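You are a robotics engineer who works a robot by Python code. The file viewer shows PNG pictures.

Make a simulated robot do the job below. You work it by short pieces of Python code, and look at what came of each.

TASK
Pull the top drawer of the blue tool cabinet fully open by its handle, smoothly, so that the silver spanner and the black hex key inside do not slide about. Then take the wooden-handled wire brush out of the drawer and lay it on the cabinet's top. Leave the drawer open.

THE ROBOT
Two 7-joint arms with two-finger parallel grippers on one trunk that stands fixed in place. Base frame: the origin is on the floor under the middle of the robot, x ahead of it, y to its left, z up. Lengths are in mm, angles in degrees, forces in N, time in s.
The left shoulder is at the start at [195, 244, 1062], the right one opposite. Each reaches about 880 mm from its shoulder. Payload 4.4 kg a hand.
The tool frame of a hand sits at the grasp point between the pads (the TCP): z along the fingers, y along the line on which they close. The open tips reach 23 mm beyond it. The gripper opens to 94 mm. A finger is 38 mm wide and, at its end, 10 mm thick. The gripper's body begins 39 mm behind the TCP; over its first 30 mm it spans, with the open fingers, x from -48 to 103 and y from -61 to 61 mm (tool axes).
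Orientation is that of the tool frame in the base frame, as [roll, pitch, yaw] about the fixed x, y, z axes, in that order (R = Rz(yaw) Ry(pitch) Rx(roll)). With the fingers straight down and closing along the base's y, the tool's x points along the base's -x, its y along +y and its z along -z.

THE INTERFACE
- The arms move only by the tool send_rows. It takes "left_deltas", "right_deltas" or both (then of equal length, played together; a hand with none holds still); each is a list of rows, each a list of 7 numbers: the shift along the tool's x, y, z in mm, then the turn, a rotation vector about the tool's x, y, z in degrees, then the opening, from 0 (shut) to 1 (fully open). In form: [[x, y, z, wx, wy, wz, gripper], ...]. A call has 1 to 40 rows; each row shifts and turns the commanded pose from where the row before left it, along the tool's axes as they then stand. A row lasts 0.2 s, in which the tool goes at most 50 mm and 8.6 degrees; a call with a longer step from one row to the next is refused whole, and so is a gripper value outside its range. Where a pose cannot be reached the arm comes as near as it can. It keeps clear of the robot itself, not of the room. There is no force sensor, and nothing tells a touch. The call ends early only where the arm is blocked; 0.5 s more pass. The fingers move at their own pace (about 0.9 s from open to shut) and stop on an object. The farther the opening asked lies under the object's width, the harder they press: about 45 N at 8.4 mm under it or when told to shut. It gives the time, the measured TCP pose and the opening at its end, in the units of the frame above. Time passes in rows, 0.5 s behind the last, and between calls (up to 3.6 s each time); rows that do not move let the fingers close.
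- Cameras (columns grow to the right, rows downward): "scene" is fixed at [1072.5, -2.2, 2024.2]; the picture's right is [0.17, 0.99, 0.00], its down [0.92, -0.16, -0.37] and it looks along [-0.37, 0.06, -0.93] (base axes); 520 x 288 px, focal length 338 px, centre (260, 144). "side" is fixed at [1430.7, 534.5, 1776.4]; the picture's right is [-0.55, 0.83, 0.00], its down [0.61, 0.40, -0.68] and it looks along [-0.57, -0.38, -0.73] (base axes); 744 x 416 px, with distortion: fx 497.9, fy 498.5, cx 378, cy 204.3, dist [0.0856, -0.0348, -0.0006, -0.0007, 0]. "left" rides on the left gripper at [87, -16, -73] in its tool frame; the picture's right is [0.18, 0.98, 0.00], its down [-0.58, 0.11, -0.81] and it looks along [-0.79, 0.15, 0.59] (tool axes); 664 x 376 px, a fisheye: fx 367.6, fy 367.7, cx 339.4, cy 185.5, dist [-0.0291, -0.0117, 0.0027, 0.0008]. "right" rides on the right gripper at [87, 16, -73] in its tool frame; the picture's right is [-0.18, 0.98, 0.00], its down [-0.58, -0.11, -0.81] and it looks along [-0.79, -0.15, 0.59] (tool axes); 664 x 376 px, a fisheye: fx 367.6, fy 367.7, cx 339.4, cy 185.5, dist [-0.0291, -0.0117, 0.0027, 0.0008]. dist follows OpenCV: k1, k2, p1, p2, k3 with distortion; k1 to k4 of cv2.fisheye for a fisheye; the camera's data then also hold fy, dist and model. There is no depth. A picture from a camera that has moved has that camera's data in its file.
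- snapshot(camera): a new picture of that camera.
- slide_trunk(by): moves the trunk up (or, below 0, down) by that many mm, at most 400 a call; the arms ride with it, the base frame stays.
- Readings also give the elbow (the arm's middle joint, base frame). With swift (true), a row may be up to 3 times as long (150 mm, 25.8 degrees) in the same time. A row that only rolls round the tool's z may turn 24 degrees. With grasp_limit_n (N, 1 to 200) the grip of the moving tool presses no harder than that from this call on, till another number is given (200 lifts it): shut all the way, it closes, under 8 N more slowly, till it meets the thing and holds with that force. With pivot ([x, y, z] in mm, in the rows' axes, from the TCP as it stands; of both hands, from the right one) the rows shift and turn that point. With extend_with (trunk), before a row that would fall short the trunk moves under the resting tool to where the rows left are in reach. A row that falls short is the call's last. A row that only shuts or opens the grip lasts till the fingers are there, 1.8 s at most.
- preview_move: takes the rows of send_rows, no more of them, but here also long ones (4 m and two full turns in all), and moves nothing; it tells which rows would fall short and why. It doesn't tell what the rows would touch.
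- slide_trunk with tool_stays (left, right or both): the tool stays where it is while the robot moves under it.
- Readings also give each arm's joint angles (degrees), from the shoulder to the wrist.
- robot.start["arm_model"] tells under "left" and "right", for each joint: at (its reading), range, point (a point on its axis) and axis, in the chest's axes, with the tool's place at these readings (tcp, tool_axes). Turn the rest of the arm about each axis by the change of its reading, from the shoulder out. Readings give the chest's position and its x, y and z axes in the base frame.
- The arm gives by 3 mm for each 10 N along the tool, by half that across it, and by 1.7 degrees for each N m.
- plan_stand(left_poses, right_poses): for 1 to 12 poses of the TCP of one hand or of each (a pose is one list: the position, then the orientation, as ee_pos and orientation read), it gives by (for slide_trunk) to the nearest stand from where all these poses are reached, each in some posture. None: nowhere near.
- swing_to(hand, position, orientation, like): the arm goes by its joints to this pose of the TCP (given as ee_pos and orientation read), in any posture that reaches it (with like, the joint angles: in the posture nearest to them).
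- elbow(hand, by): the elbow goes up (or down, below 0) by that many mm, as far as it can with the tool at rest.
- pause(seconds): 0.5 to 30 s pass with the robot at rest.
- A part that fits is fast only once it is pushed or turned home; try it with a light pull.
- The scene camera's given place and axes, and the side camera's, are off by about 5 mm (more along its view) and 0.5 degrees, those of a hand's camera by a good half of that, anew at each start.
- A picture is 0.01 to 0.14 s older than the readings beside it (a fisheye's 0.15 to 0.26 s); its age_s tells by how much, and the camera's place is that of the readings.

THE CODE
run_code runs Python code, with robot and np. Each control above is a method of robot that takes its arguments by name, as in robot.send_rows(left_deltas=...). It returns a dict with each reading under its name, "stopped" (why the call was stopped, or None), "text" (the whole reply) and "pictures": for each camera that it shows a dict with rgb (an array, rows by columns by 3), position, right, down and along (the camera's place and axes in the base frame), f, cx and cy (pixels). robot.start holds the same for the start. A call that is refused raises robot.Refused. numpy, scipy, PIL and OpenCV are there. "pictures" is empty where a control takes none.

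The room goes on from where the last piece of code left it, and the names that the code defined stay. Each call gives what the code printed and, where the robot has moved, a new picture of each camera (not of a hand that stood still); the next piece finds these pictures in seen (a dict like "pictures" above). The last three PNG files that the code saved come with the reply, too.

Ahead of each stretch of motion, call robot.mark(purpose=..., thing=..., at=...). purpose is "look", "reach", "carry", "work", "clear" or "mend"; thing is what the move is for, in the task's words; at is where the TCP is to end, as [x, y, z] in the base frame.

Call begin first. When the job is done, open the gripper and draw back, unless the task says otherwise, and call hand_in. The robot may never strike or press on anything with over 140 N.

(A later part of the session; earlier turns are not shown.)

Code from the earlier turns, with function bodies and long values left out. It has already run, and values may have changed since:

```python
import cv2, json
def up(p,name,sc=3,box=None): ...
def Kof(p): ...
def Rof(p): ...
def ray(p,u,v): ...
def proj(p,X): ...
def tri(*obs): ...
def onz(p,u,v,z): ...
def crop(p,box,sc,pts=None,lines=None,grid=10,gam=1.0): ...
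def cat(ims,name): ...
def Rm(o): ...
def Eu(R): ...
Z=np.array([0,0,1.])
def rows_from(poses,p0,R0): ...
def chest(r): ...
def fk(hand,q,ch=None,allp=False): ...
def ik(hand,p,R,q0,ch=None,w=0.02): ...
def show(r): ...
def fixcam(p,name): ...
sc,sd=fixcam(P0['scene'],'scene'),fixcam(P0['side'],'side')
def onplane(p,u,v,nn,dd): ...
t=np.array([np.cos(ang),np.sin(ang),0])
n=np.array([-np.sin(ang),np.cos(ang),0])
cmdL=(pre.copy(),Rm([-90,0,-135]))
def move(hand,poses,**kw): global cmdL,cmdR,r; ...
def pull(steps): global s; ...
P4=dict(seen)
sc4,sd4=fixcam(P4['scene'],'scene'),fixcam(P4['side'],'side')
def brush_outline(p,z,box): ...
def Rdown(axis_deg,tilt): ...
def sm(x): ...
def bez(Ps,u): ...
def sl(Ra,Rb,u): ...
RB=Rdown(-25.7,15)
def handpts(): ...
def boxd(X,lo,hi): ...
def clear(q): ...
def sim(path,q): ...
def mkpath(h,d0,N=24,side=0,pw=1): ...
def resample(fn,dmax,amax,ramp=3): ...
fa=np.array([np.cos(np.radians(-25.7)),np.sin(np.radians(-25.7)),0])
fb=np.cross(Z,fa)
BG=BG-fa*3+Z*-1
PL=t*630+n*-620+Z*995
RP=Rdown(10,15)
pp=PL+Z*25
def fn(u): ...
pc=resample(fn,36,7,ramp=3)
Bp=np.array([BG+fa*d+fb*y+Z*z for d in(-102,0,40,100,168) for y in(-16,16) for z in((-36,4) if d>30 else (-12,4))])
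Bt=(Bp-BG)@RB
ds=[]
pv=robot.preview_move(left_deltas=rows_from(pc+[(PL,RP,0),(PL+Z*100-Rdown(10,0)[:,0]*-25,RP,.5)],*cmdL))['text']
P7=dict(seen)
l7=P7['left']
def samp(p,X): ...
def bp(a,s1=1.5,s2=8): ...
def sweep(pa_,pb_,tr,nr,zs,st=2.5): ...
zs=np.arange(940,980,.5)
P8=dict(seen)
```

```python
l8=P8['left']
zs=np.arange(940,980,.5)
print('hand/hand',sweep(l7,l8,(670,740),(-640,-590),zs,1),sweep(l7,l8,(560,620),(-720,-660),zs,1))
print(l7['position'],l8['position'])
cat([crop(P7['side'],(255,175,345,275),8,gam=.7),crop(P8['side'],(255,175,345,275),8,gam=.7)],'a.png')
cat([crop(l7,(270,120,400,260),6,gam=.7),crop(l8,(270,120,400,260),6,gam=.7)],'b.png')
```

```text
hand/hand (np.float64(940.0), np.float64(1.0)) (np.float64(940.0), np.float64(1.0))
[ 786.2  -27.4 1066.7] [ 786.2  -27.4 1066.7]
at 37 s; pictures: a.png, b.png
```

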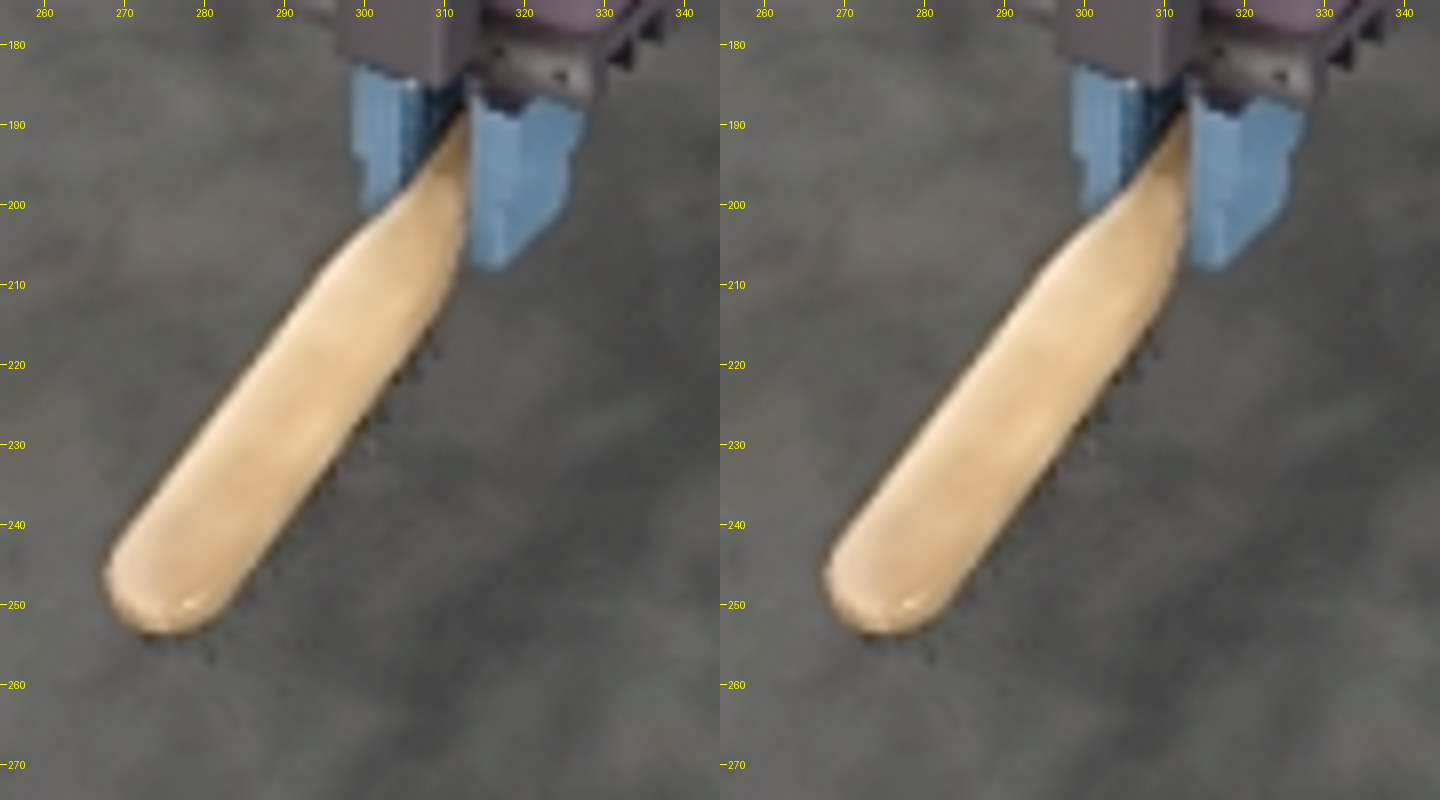

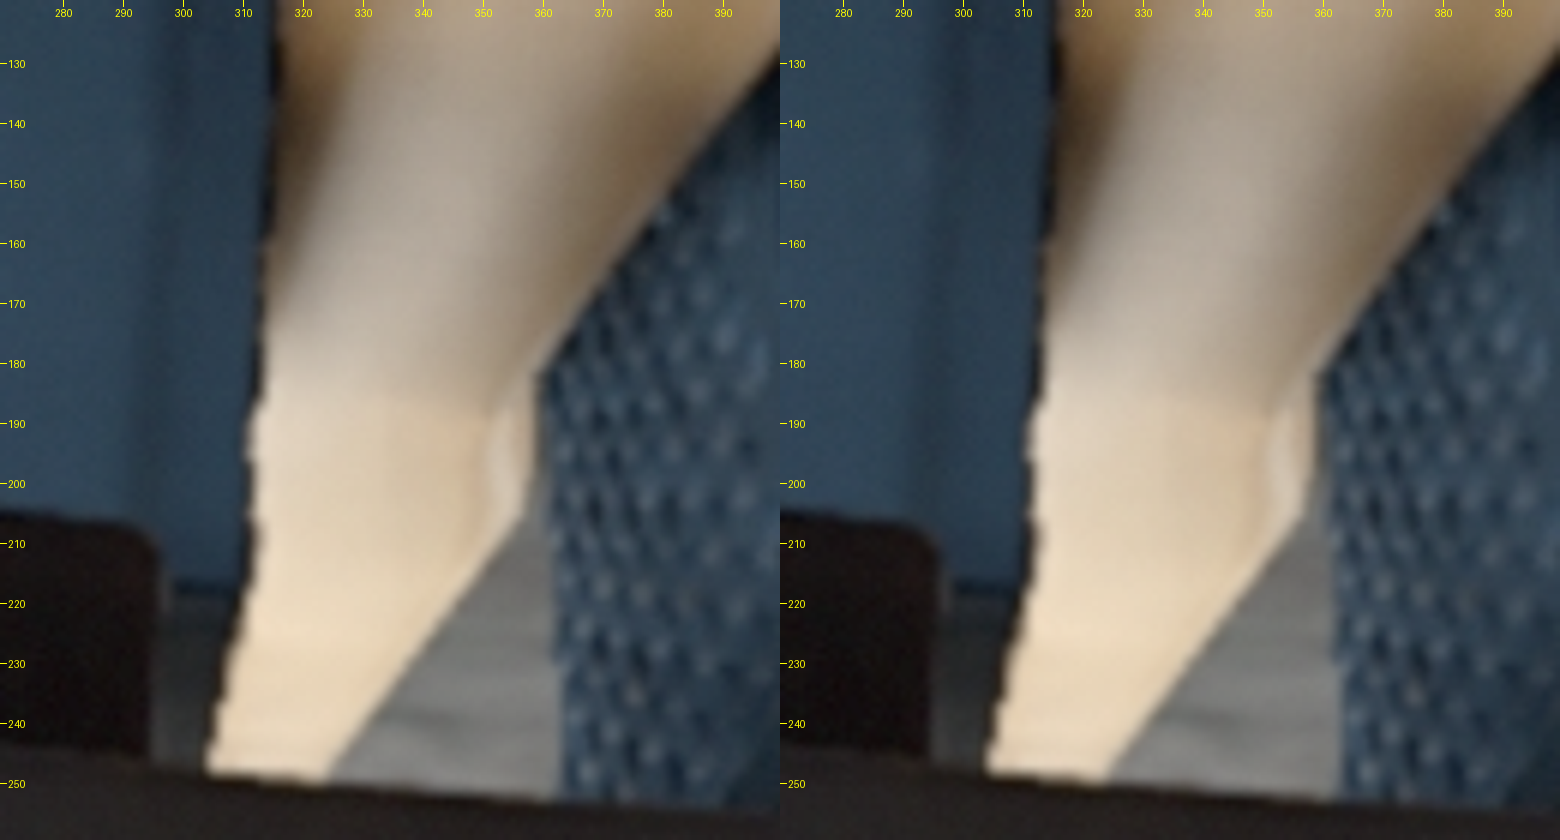

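```python
P8=dict(seen);l8=P8['left']
print(l7['position'],l8['position'])
print('hand/hand',sweep(l7,l8,(670,740),(-640,-590),zs,1),sweep(l7,l8,(560,620),(-720,-660),zs,1))
cat([crop(P7['side'],(255,175,345,275),8,gam=.7),crop(P8['side'],(255,175,345,275),8,gam=.7)],'a.png')
cat([crop(l7,(270,120,400,260),6,gam=.7),crop(l8,(270,120,400,260),6,gam=.7)],'b.png')
```

```text
[ 786.2  -27.4 1066.7] [ 787.5  -29.1 1046.3]
hand/hand (np.float64(979.5), np.float64(0.35)) (np.float64(969.5), np.float64(0.28))
at 37 s; pictures: a.png, b.png
```

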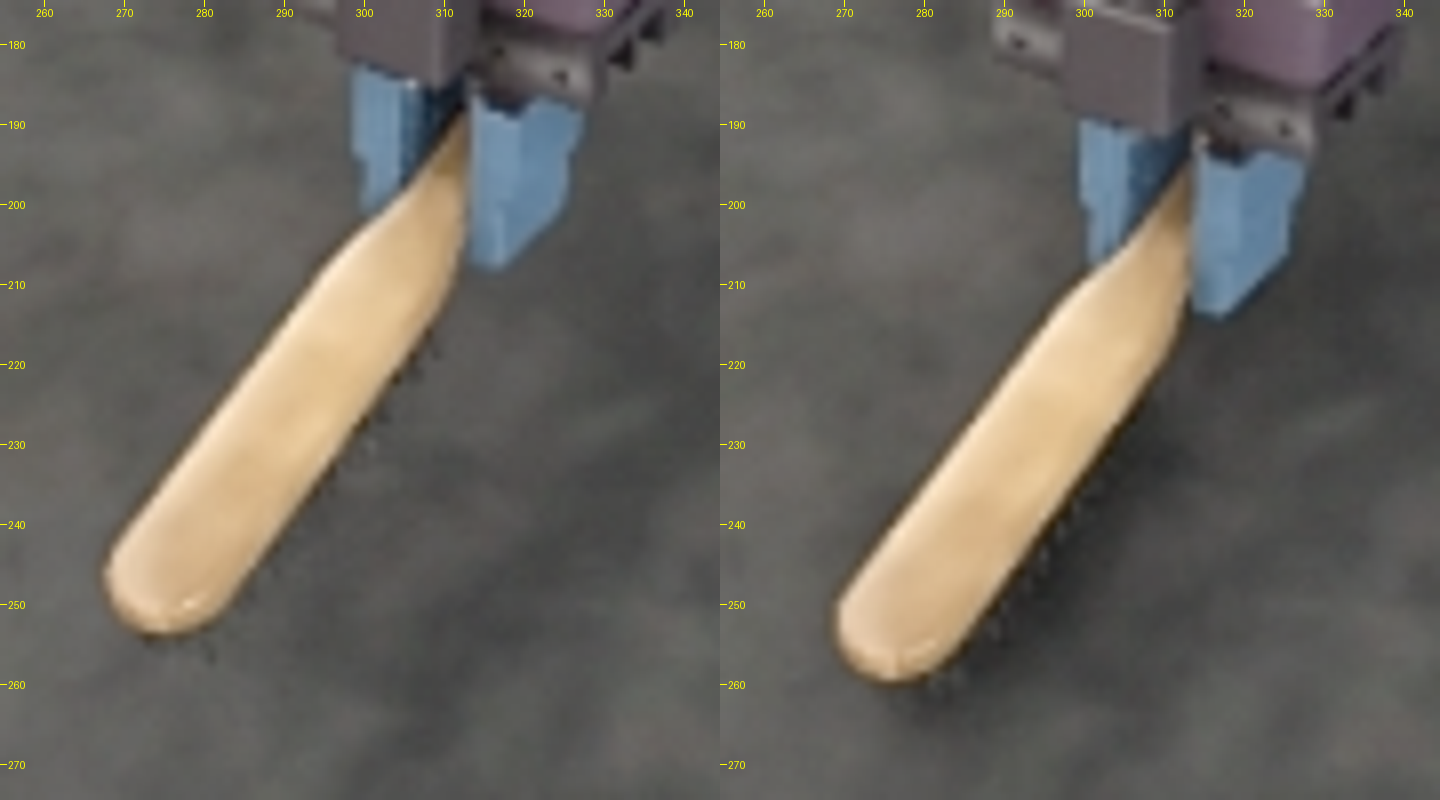

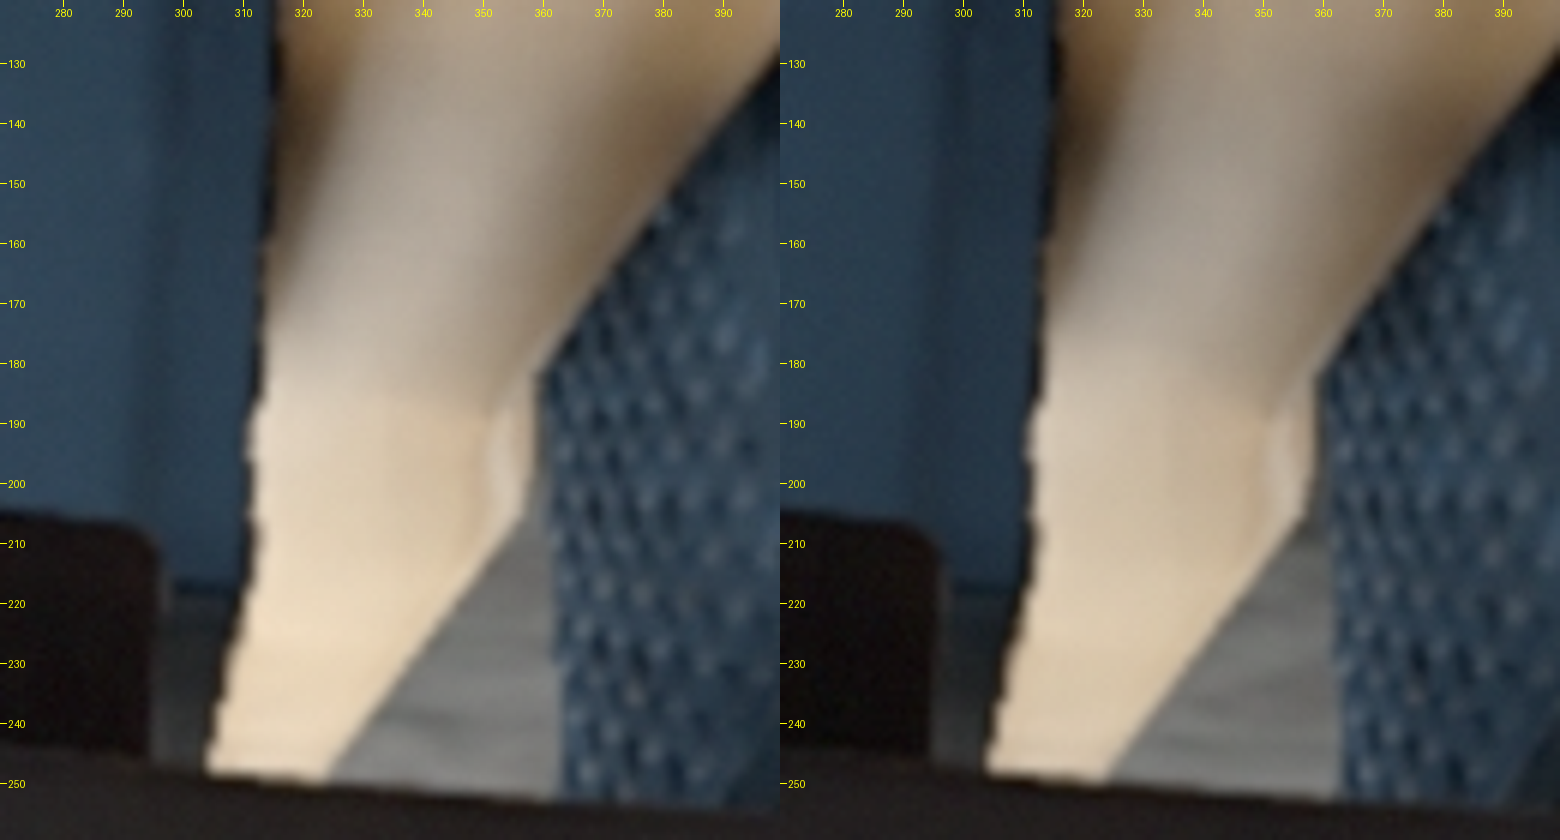

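```python
PL[2]=993.5
r=move('left',[(PL+Z*1.5,RP,0.0),(PL,RP,0.0)])
l9=robot.snapshot(camera='left')['pictures']['left']
cat([crop(l8,(270,120,400,260),6,gam=.7),crop(l9,(270,120,400,260),6,gam=.7)],'b.png')
```

```text
stopped None t 37.3 [884.1, 4.6, 998.7] [-179.8, 15.7, -170.0] 20.1 err [ 0.2 -0.2  5.2] [123.4, 33.3, -59.5, 59.7, 67.6, -95.9, 59.9] [610.4, 243.2, 1077.9]
at 37 s; pictures: scene, side, b.png
```

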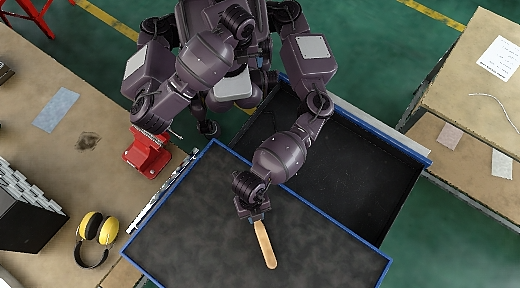

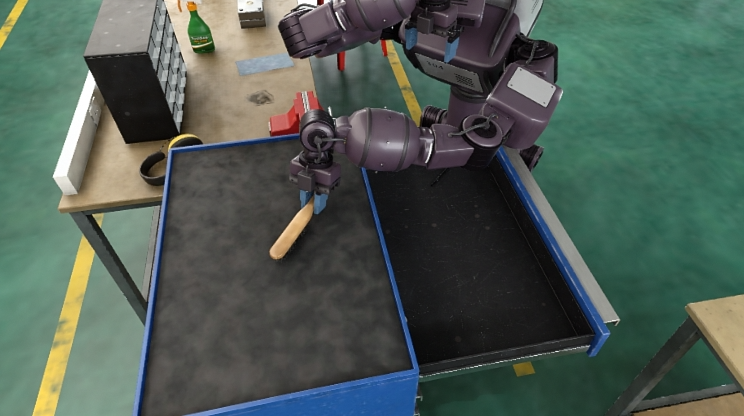

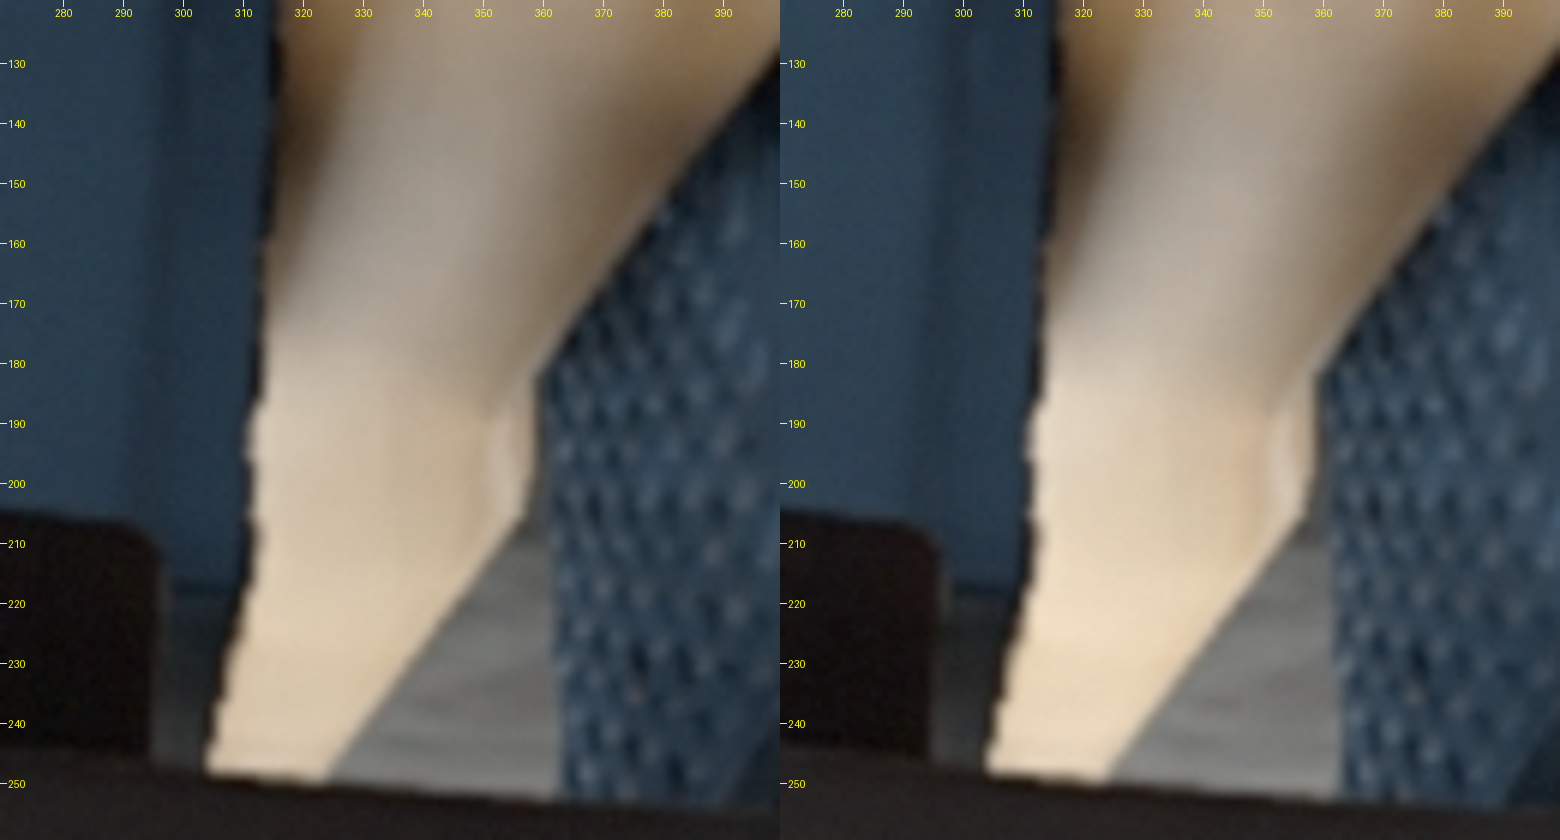

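```python
Q=PL.copy();Q[2]=997.5
end=np.array([790,120,1130.])
def fn(u): return (bez([Q,Q+Z*90,Q+Z*130+n*20,end],u),sl(RP,Rdown(0,20),sm((u-.3)/.7)),0.6)
pw=resample(fn,34,7,ramp=2)
poses=[(Q,RP,0.0),(Q,RP,0.6)]+pw
pv=robot.preview_move(left_deltas=rows_from(poses,*cmdL))['text'];print(pv,[p.round(0) for p,_,_ in pw])
robot.mark(purpose='clear',thing='wooden-handled wire brush',at=[float(x) for x in end])
if 'every row' in pv: r=move('left',poses)
```

```text
every row is in reach [array([ 884.,    5., 1008.]), array([ 883.,    6., 1028.]), array([ 880.,    9., 1059.]), array([ 872.,   18., 1086.]), array([ 860.,   33., 1106.]), array([ 845.,   51., 1118.]), array([ 828.,   73., 1125.]), array([ 809.,   96., 1129.]), array([ 796.,  112., 1130.]), array([ 790.,  120., 1130.])]
stopped None t 40.9 [787.6, 119.3, 1128.2] [180.0, 20.0, -179.9] 56.9 err [-2.4 -0.7 -1.8] [129.4, 59.0, -58.7, 90.7, 82.8, -101.9, 59.2] [562.8, 393.6, 1147.4]
at 41 s; pictures: scene, left, side
```

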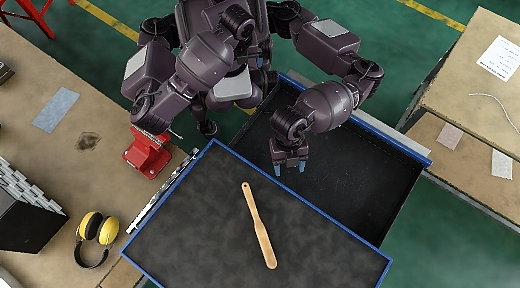

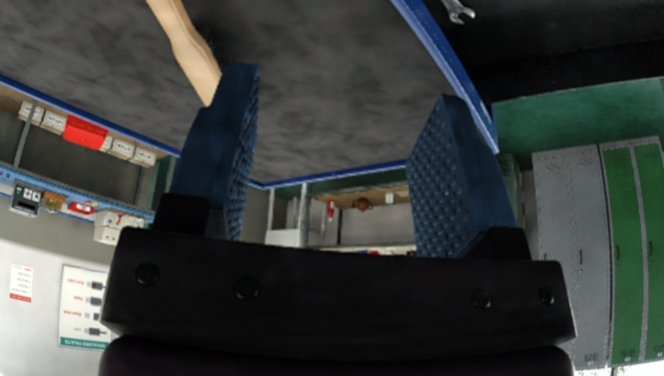

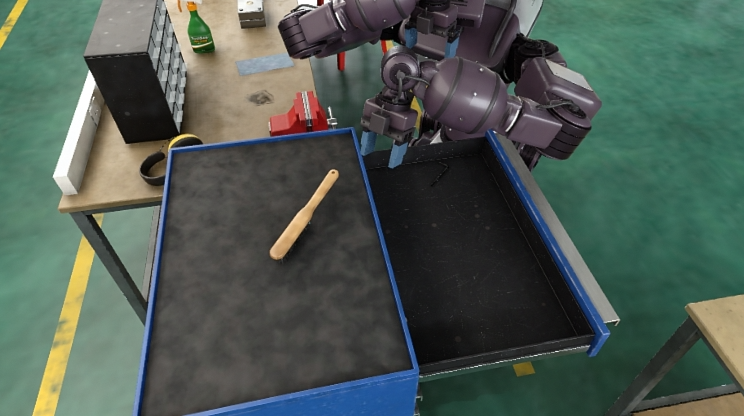

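```python
P9=dict(seen);rr9=robot.snapshot(camera='right')['pictures']['right']
cat([crop(P4['side'],(560,290,640,370),7),crop(P9['side'],(560,290,640,370),7)],'a.png')
cat([crop(P4['right'],(400,0,520,220),4,gam=.55,grid=20),crop(rr9,(400,0,520,220),4,gam=.55,grid=20)],'b.png')
print(tri((fixcam(P9['scene'],'scene'),245,185),(fixcam(P9['side'],'side'),334.5,172.5)))
```

```text
(array([792.7,  -9.3, 996.7]), [0.7, 0.7])
at 41 s; pictures: a.png, b.png
```

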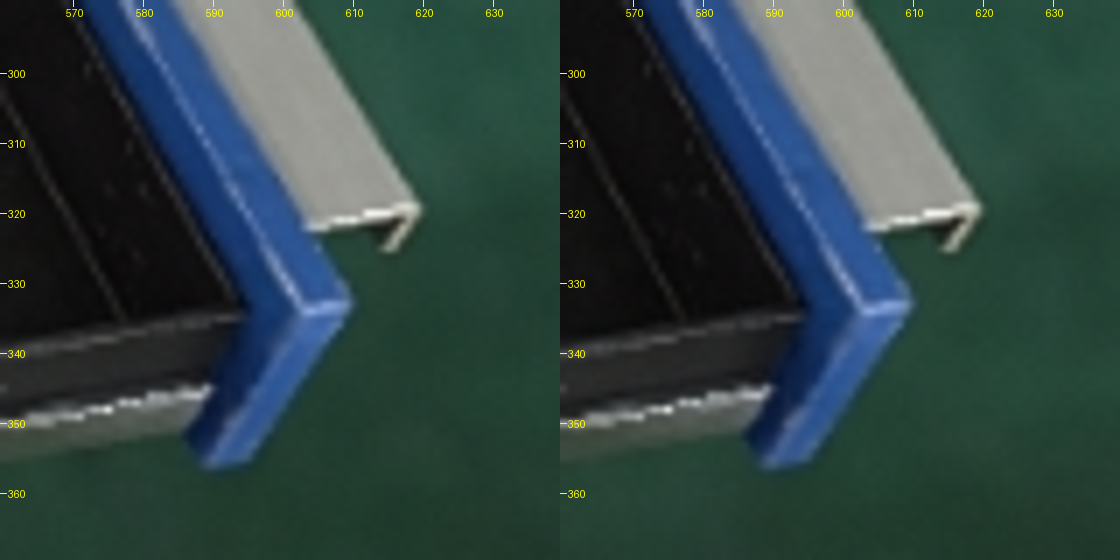

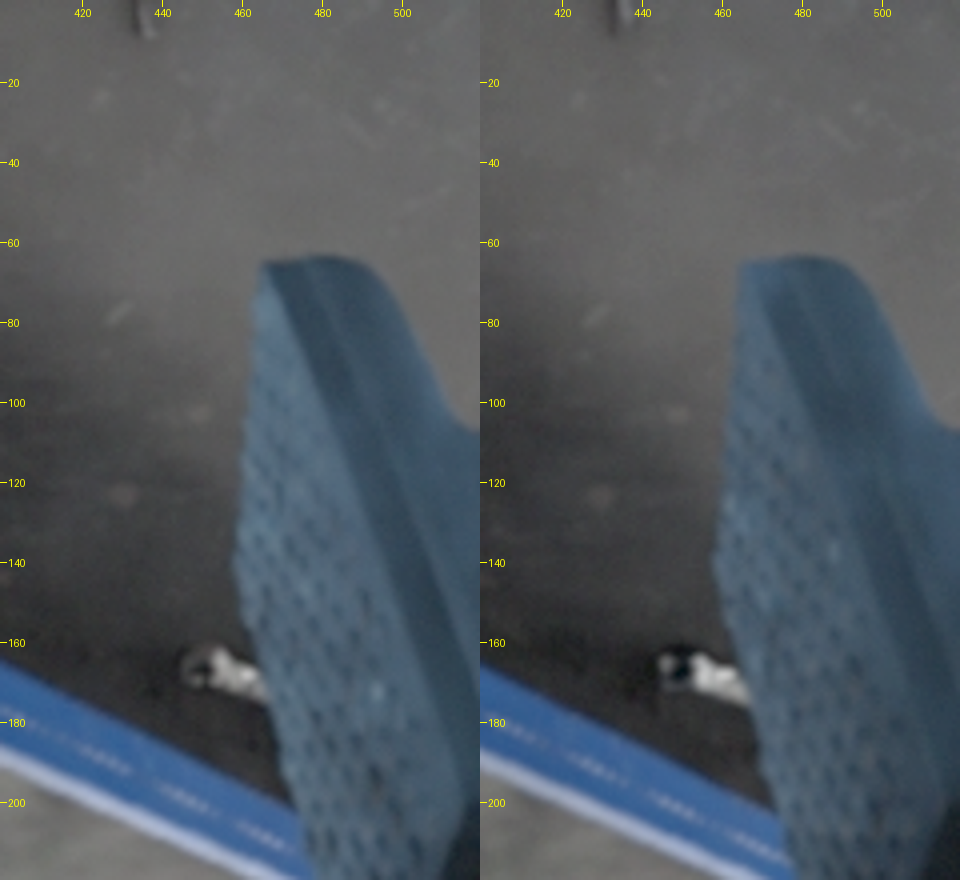

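Request:
hand_in()

```text
Handed in.
```

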